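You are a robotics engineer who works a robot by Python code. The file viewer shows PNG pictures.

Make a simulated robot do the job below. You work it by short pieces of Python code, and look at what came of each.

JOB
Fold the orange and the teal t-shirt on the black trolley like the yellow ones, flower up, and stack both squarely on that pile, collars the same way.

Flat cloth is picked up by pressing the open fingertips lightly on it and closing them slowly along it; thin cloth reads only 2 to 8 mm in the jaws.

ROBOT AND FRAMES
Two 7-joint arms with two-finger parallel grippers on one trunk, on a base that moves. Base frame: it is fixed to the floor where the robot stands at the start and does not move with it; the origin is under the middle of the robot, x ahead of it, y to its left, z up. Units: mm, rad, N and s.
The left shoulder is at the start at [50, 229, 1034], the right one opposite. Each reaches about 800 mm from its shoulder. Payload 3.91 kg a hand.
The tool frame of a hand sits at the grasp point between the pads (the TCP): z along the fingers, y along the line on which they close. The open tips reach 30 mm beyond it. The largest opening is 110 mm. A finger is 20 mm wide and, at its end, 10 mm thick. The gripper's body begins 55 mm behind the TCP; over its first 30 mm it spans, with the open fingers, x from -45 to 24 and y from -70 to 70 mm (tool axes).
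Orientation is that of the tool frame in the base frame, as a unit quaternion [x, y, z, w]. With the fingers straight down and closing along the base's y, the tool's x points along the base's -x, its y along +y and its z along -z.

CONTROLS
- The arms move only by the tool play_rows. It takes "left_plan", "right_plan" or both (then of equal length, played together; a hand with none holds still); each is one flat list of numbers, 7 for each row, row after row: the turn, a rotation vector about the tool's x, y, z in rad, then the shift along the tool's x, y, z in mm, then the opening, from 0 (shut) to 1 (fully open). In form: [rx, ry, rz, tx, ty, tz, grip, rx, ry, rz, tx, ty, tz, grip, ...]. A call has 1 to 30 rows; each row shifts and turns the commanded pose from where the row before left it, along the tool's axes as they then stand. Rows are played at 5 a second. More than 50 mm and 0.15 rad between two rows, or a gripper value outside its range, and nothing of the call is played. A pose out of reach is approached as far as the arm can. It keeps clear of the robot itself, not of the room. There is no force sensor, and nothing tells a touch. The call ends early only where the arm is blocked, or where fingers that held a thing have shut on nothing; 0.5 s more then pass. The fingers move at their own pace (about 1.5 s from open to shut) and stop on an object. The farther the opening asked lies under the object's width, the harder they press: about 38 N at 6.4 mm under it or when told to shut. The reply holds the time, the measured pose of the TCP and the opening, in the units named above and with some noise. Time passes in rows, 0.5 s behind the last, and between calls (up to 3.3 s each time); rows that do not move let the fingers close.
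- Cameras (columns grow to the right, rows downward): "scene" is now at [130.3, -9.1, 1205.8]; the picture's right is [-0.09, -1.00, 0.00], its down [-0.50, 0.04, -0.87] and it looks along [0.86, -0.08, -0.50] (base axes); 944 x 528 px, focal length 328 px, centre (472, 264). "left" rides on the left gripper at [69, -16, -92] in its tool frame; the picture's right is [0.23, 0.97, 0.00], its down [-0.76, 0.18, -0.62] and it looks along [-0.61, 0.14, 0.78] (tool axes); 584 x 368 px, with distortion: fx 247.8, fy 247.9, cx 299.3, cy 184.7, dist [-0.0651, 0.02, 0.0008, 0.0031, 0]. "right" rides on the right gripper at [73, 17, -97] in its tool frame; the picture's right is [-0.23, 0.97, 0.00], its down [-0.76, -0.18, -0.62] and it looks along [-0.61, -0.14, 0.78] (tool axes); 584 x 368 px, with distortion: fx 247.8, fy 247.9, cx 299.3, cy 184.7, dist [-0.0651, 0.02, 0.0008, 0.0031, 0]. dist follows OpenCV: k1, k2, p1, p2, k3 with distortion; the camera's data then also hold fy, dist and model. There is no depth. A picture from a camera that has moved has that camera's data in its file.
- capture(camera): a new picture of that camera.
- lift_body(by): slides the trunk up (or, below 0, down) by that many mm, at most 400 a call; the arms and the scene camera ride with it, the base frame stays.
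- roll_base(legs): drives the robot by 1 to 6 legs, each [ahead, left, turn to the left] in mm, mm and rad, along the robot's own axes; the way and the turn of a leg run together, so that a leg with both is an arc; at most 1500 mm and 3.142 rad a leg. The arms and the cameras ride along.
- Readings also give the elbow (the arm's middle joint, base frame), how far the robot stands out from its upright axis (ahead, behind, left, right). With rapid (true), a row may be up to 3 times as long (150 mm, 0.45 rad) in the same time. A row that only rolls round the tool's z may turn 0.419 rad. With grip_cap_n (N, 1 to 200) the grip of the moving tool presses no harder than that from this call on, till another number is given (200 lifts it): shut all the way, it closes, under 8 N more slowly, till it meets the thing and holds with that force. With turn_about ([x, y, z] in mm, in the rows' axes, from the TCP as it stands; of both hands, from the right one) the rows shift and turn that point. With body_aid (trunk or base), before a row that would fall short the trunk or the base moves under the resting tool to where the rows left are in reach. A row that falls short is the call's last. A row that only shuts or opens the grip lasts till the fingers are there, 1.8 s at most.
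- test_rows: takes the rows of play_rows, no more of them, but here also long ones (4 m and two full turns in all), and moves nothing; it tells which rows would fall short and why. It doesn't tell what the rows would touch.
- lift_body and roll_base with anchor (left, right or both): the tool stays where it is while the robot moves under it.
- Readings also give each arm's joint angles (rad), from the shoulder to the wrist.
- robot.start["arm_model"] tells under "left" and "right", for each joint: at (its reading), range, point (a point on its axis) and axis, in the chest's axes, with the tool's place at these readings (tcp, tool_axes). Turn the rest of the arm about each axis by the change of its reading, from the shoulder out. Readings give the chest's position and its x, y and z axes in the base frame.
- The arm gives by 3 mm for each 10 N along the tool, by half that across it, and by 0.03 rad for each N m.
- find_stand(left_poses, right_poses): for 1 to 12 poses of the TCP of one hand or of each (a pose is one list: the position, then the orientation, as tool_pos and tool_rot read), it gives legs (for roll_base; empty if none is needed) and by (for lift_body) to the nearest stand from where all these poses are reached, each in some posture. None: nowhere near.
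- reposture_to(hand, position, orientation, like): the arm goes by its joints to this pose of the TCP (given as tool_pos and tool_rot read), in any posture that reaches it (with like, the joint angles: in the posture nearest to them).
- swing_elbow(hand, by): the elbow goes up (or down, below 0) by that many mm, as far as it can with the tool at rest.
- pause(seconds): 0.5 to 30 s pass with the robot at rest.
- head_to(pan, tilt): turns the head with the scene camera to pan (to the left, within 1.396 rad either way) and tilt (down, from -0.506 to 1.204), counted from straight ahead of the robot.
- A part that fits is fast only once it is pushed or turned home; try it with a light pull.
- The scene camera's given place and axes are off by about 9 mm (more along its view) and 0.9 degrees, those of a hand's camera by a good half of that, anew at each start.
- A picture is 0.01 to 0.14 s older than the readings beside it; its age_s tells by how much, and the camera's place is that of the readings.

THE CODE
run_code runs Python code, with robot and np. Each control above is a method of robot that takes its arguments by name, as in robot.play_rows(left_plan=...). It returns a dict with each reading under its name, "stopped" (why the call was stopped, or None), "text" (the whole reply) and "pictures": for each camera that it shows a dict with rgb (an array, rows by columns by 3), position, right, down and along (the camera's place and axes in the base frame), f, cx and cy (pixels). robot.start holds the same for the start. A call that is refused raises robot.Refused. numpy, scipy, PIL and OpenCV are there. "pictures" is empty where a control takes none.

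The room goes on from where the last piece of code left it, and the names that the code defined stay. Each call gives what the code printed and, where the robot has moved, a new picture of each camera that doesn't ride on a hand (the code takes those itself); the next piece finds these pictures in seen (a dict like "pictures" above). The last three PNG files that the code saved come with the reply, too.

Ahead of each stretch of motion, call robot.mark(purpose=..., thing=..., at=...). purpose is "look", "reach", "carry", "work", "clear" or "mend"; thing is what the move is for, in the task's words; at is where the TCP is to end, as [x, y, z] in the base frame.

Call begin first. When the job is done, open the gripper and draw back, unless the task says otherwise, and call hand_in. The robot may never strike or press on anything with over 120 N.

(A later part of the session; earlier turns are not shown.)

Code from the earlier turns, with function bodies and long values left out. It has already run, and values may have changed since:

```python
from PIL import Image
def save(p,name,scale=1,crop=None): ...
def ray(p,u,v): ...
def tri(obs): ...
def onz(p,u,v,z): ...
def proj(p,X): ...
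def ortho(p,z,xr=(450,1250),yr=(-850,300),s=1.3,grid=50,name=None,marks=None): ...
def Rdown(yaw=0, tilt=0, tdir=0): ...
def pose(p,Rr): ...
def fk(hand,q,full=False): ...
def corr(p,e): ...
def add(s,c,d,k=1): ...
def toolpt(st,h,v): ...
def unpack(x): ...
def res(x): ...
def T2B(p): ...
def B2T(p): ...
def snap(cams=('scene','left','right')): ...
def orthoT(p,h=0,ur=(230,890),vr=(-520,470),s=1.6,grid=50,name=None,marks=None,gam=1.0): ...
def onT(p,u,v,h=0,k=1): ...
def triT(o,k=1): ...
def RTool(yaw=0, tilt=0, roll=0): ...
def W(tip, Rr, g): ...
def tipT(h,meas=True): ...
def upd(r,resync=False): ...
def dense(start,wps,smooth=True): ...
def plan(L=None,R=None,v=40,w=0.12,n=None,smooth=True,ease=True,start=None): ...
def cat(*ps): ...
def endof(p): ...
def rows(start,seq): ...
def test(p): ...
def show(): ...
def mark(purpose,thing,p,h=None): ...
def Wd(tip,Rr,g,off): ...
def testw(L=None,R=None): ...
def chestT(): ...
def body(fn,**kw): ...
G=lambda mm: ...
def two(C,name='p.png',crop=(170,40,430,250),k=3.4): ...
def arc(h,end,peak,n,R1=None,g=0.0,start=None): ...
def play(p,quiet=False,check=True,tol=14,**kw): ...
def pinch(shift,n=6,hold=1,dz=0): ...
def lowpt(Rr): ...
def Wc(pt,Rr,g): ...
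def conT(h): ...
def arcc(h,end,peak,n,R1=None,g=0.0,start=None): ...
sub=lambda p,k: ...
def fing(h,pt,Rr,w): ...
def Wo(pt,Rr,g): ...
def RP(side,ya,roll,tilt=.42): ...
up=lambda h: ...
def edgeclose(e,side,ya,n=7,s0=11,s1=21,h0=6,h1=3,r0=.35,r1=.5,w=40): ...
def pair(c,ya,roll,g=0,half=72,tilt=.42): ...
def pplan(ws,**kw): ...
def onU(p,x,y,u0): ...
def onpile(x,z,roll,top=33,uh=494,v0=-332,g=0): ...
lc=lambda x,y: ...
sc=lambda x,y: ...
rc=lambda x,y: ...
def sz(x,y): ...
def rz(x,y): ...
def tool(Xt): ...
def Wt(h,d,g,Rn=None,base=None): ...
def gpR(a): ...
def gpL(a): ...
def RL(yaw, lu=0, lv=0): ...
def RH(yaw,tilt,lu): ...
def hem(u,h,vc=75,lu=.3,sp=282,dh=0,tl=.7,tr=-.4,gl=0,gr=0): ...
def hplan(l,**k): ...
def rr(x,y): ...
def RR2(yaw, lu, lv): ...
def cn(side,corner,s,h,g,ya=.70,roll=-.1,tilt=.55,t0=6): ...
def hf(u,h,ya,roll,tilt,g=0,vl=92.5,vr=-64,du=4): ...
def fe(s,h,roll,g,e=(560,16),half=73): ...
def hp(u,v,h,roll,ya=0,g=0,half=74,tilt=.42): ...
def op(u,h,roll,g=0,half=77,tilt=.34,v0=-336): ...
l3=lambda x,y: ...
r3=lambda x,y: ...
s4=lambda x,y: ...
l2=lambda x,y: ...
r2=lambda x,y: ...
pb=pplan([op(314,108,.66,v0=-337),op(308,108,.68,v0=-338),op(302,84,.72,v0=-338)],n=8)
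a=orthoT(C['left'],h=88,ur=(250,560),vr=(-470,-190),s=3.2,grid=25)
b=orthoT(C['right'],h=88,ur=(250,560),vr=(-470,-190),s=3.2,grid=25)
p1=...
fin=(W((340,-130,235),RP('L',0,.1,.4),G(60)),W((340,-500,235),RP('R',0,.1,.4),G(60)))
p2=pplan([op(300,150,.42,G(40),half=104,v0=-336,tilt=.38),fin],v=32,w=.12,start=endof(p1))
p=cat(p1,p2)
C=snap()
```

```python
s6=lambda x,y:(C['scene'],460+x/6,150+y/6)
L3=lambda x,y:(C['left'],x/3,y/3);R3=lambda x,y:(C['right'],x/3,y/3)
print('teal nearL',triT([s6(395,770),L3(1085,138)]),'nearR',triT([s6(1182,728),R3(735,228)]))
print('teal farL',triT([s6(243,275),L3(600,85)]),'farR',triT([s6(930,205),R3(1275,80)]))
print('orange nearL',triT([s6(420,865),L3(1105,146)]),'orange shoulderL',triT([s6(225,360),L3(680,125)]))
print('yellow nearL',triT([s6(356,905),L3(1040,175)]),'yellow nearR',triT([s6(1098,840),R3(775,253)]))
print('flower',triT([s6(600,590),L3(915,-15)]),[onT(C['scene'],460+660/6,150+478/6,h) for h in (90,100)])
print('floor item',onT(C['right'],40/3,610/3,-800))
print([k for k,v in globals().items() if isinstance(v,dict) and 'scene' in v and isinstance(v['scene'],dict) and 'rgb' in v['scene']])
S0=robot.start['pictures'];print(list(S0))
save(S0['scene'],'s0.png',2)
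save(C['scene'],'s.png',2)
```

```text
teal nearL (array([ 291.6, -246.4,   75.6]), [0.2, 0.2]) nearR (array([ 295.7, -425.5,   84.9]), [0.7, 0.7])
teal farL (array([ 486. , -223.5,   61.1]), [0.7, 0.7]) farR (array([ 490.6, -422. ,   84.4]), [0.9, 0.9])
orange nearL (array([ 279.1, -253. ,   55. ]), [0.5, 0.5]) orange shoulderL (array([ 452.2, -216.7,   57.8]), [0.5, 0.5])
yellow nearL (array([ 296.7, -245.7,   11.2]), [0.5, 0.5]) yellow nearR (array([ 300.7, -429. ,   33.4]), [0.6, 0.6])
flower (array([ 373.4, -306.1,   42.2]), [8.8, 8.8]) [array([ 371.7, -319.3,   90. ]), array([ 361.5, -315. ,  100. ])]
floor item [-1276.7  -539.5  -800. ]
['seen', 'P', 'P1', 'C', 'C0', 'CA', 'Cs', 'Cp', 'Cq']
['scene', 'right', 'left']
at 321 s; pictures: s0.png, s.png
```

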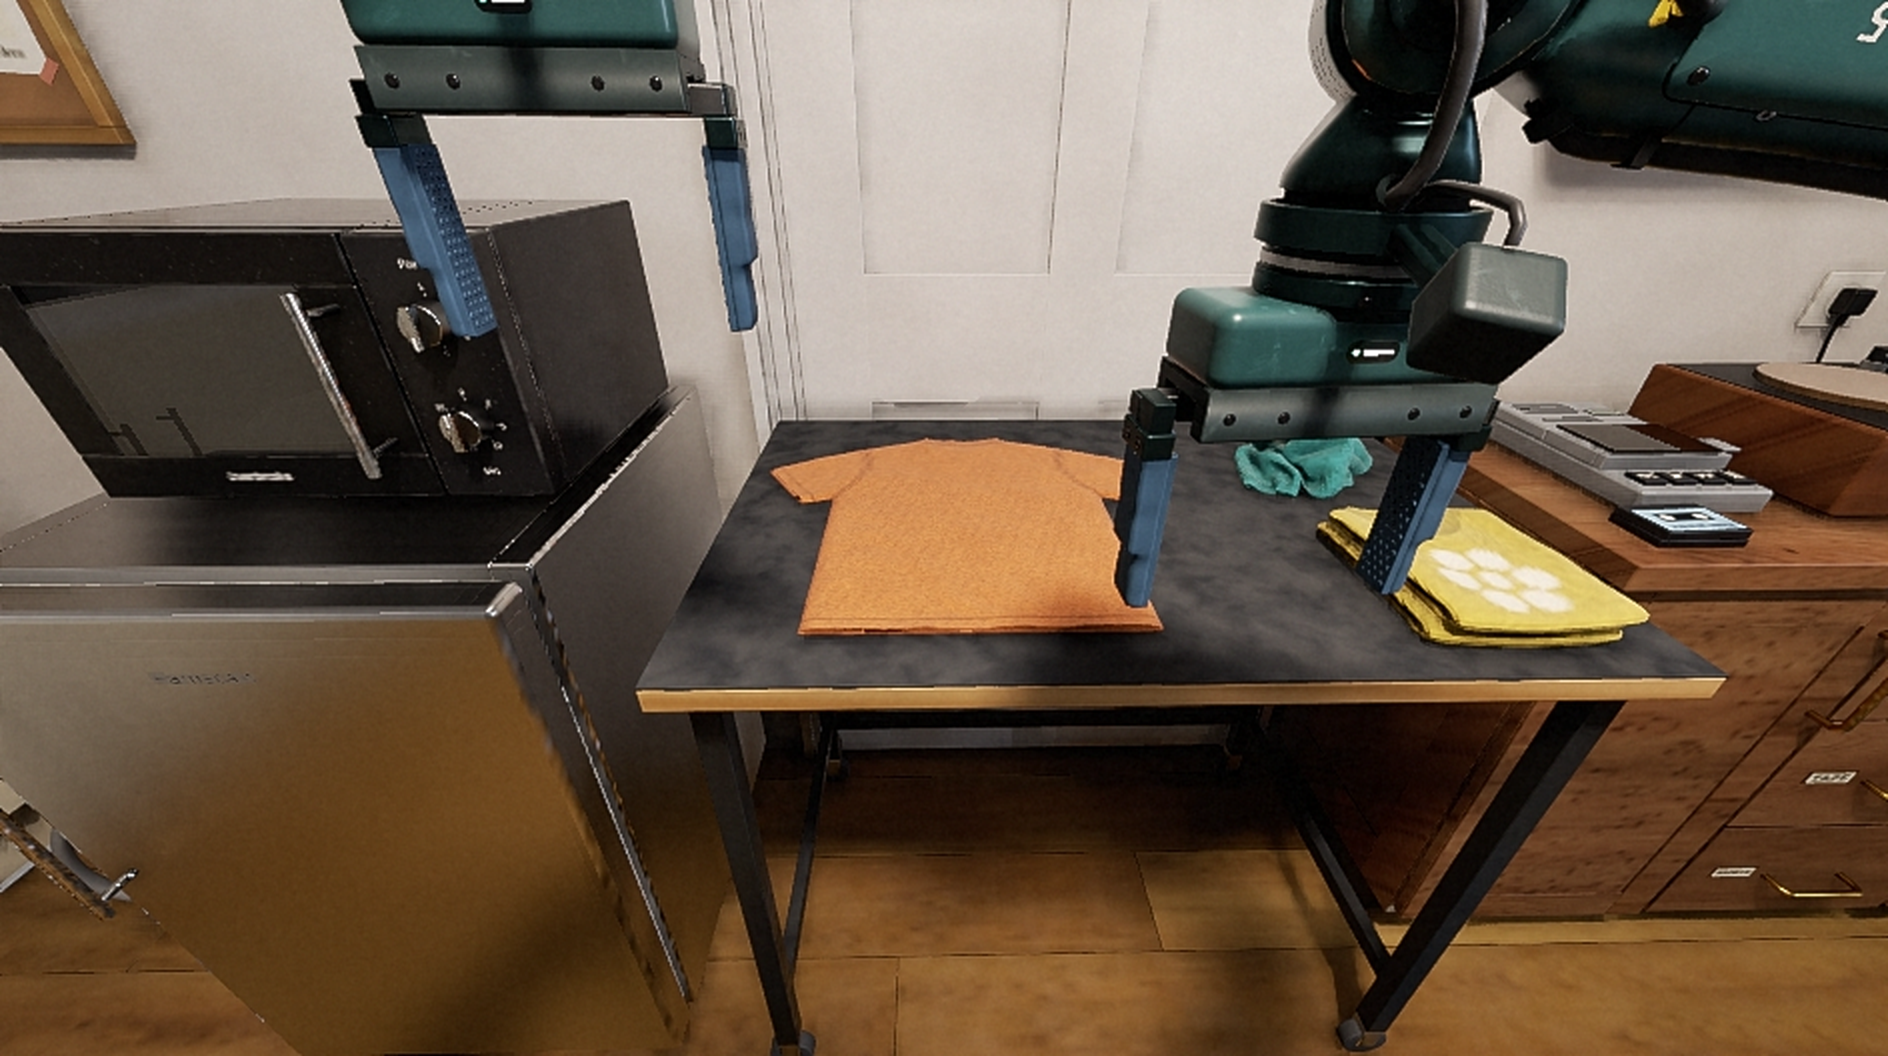

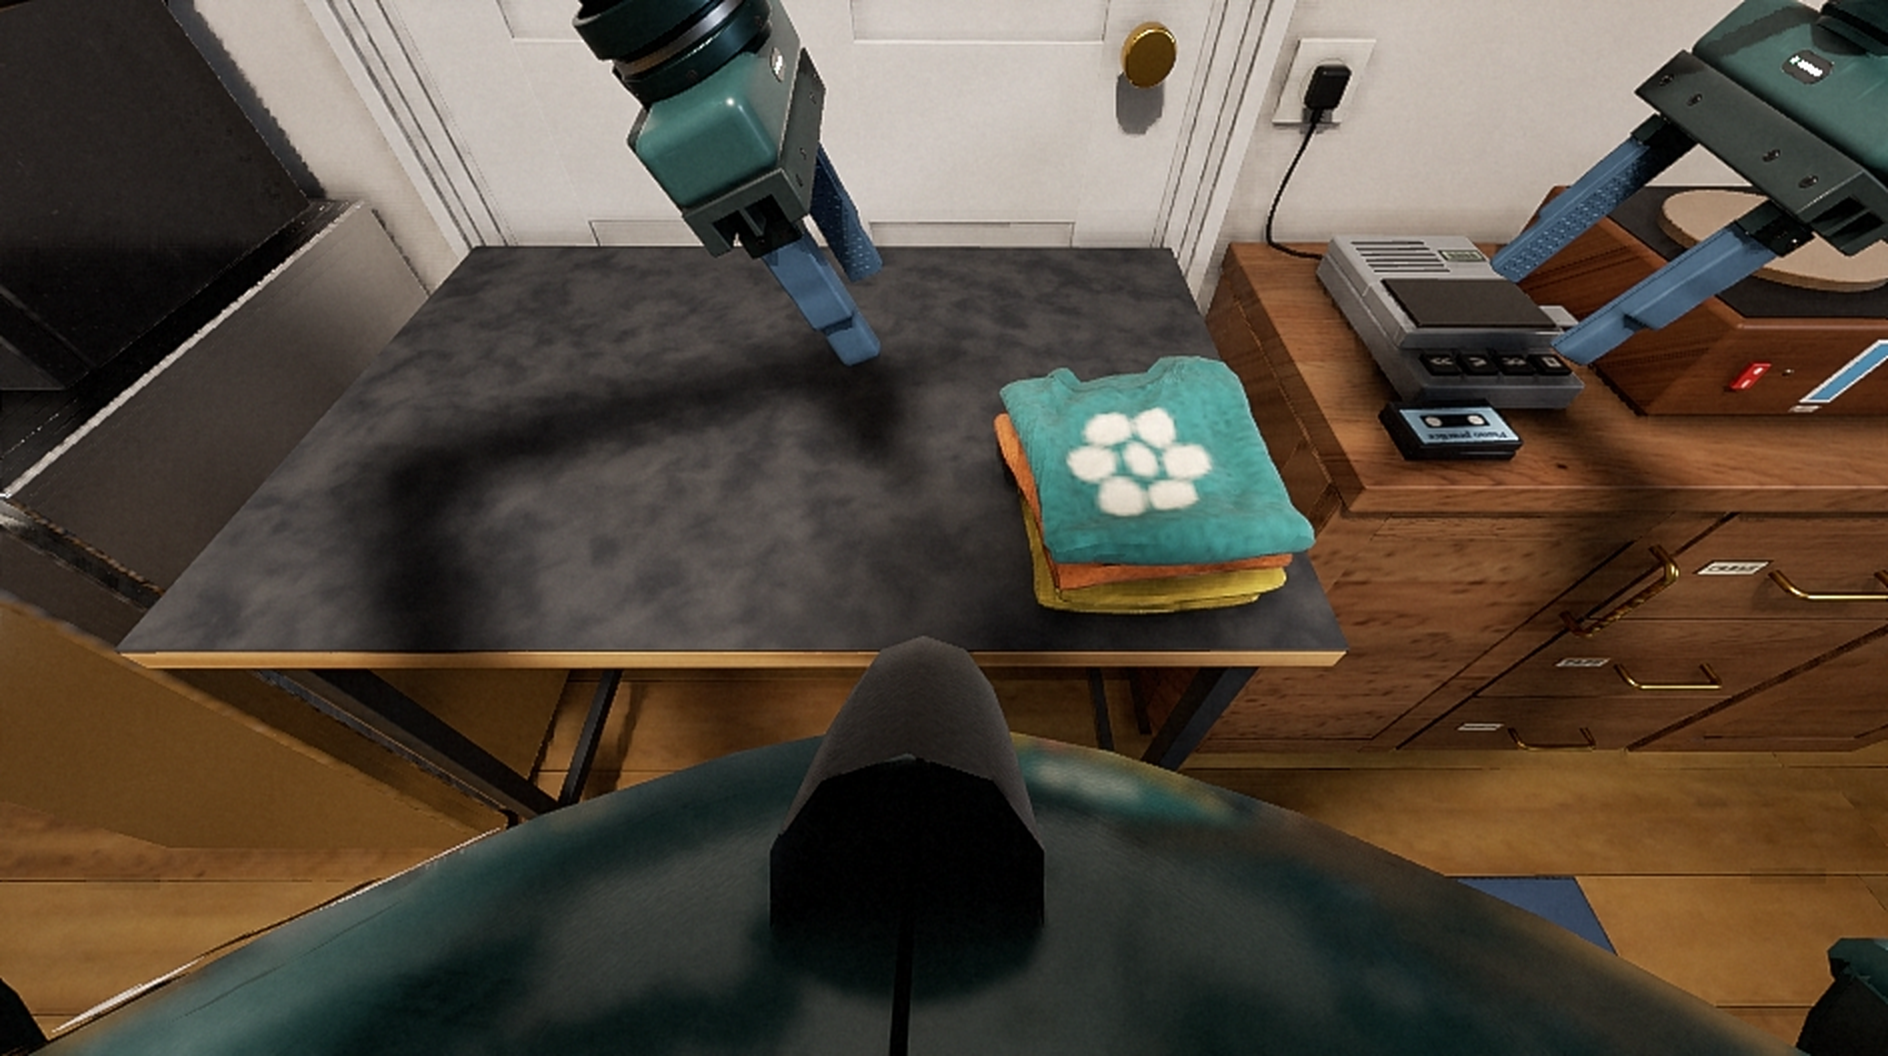

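```python
Ca=snap()
upd(robot.pause(seconds=4))
Cb=snap()
def tm(p,box):
    a=p['rgb'][box[1]:box[3],box[0]:box[2]].astype(float);m=(a[...,1]>a[...,0]+35)&(a[...,2]>a[...,0]+25)
    ys,xs=np.nonzero(m);return int(m.sum()),round(xs.mean(),2),round(ys.mean(),2)
print(tm(C['scene'],(480,165,670,310)),tm(Ca['scene'],(480,165,670,310)),tm(Cb['scene'],(480,165,670,310)))
save(Cb['scene'],'s.png',7,(480,160,680,320))
a=Image.fromarray(Cb['left']['rgb']).crop((170,0,410,80)).resize((1680,560),Image.LANCZOS)
b=Image.fromarray(Cb['right']['rgb']).crop((205,0,445,100)).resize((1680,700),Image.LANCZOS)
Image.fromarray(np.vstack([np.array(a),np.array(b)])).save('p.png')
show()
```

```text
(8803, np.float64(98.72), np.float64(68.56)) (8801, np.float64(98.66), np.float64(68.52)) (8808, np.float64(98.68), np.float64(68.55))
left tip [ 340.5 -128.9  235.6] err [0.5 1.3 0.5] 0.006 w 60.8 q [1.895, 0.646, -1.587, 1.859, -1.23, 1.251, -0.326] elb [200. 232. 402.]
right tip [ 340.9 -497.5  234.2] err [ 1.2  2.4 -0.9] 0.01 w 61.2 q [1.798, 1.29, -1.477, 1.717, -1.138, 1.6, -1.056] elb [  55. -689.  345.]
t 325.0 chest [ -96.6 -167.4  319.4] stopped None
at 325 s; pictures: scene, s.png, p.png
```

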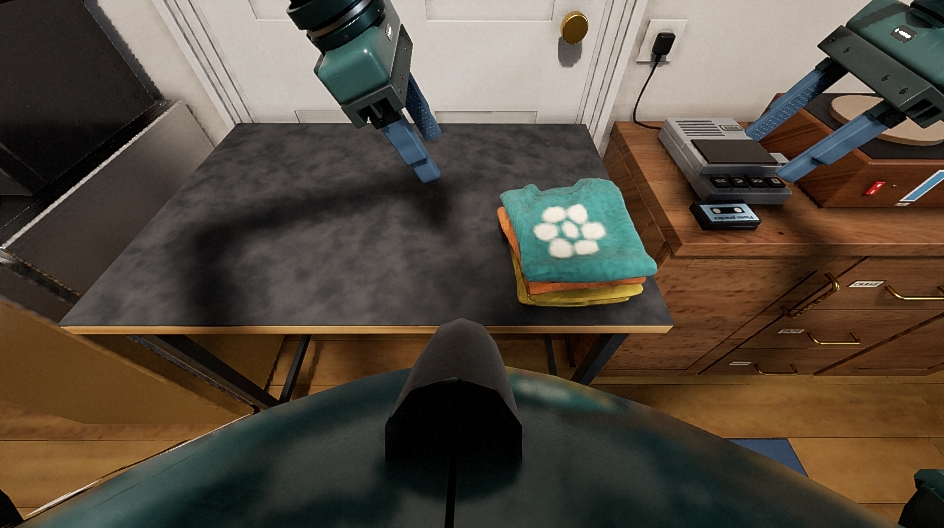

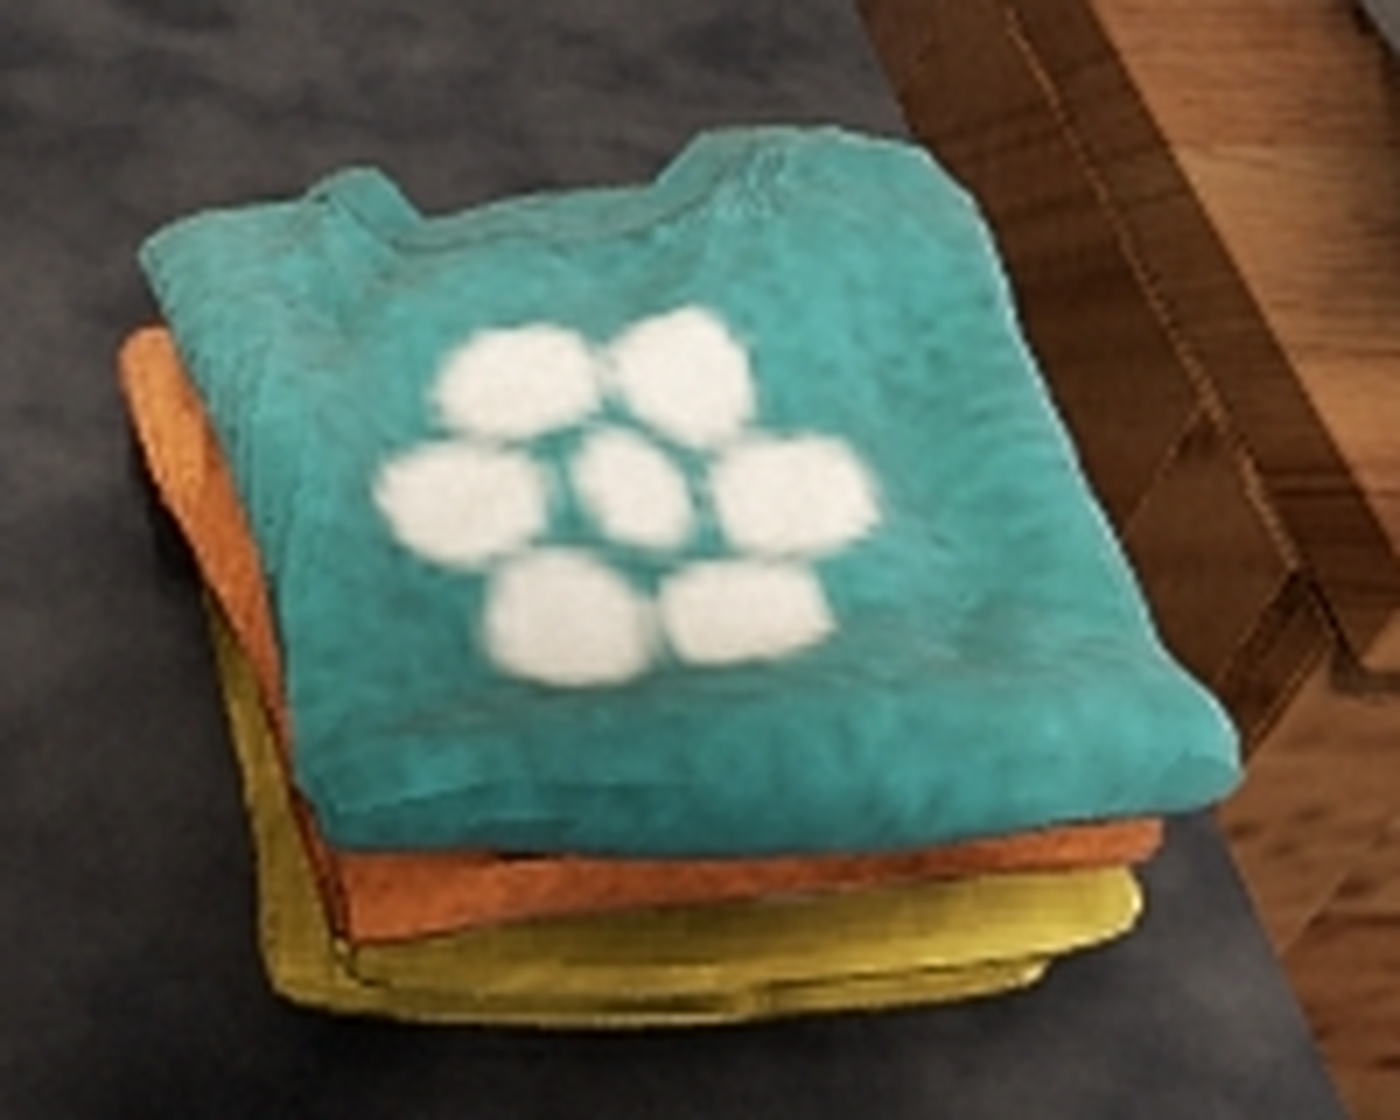

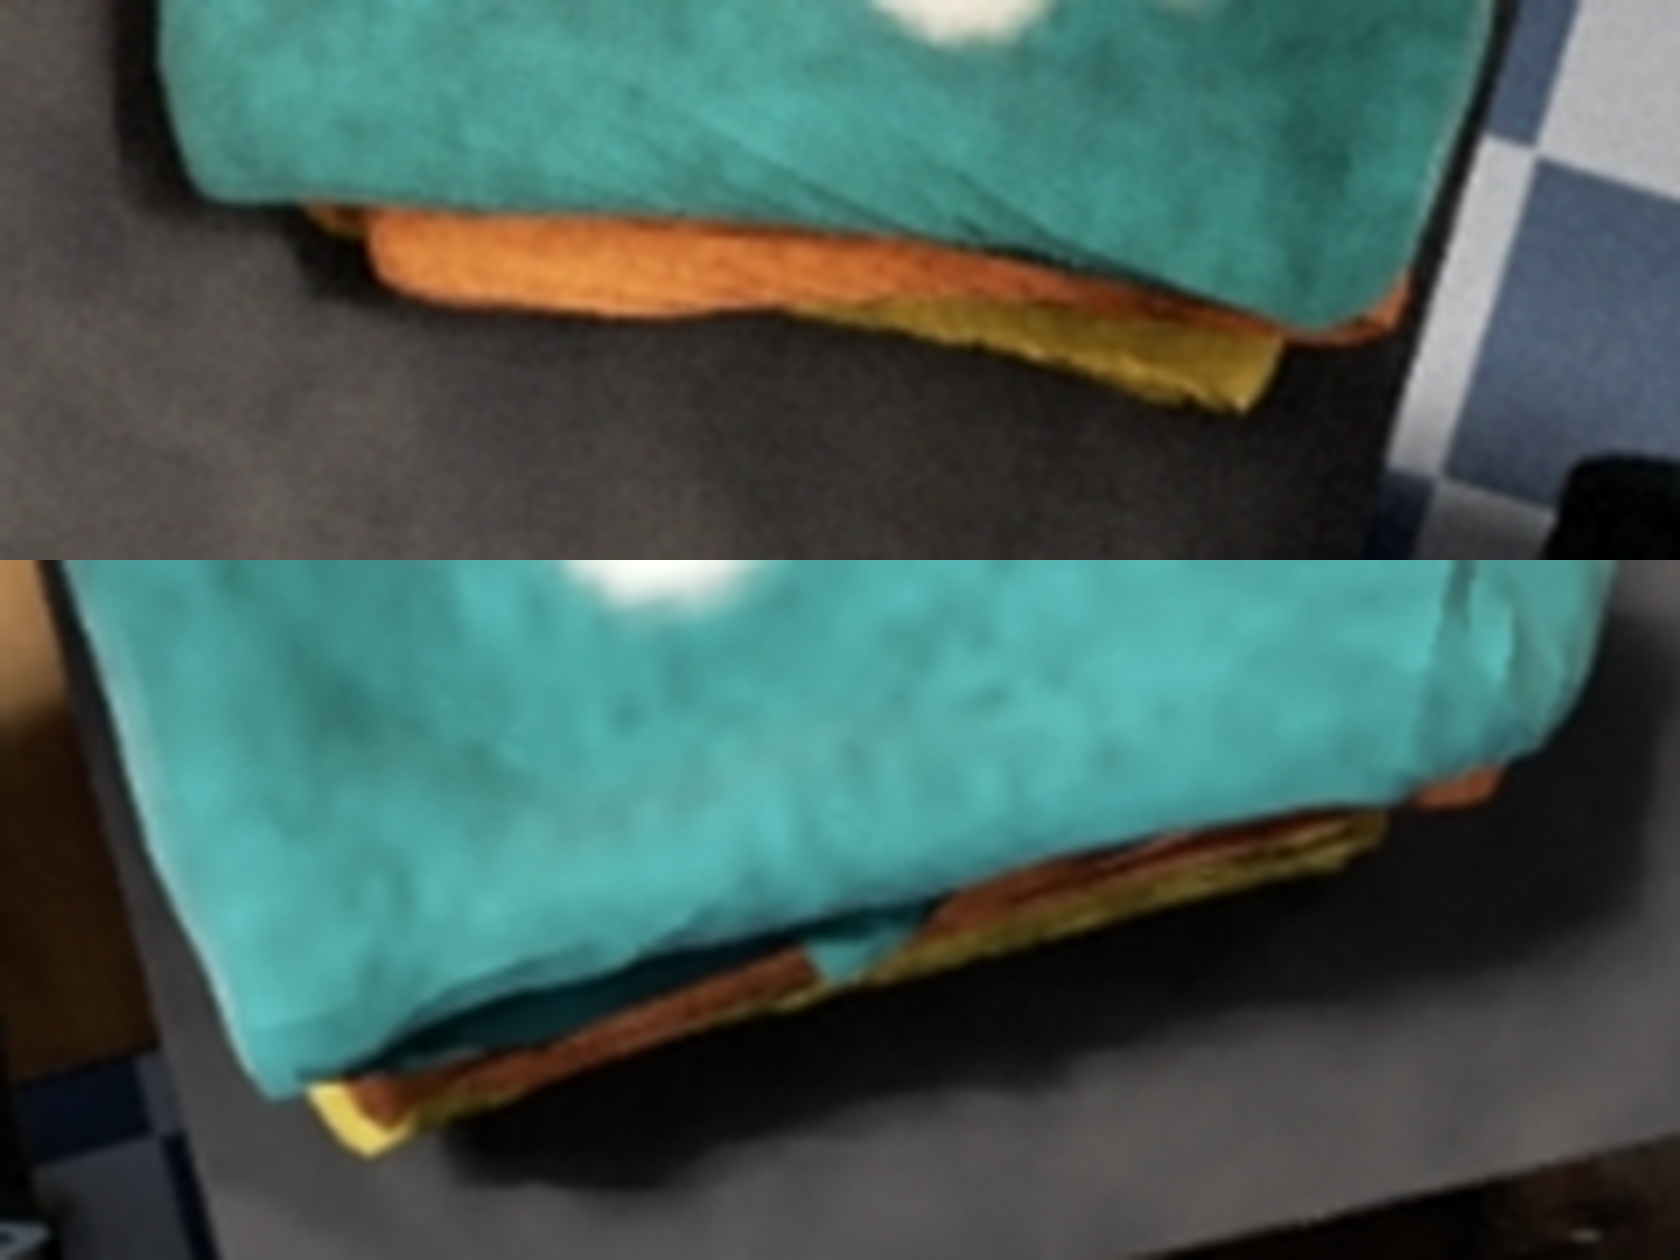

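Request:
hand_in()

```text
Handed in.
```

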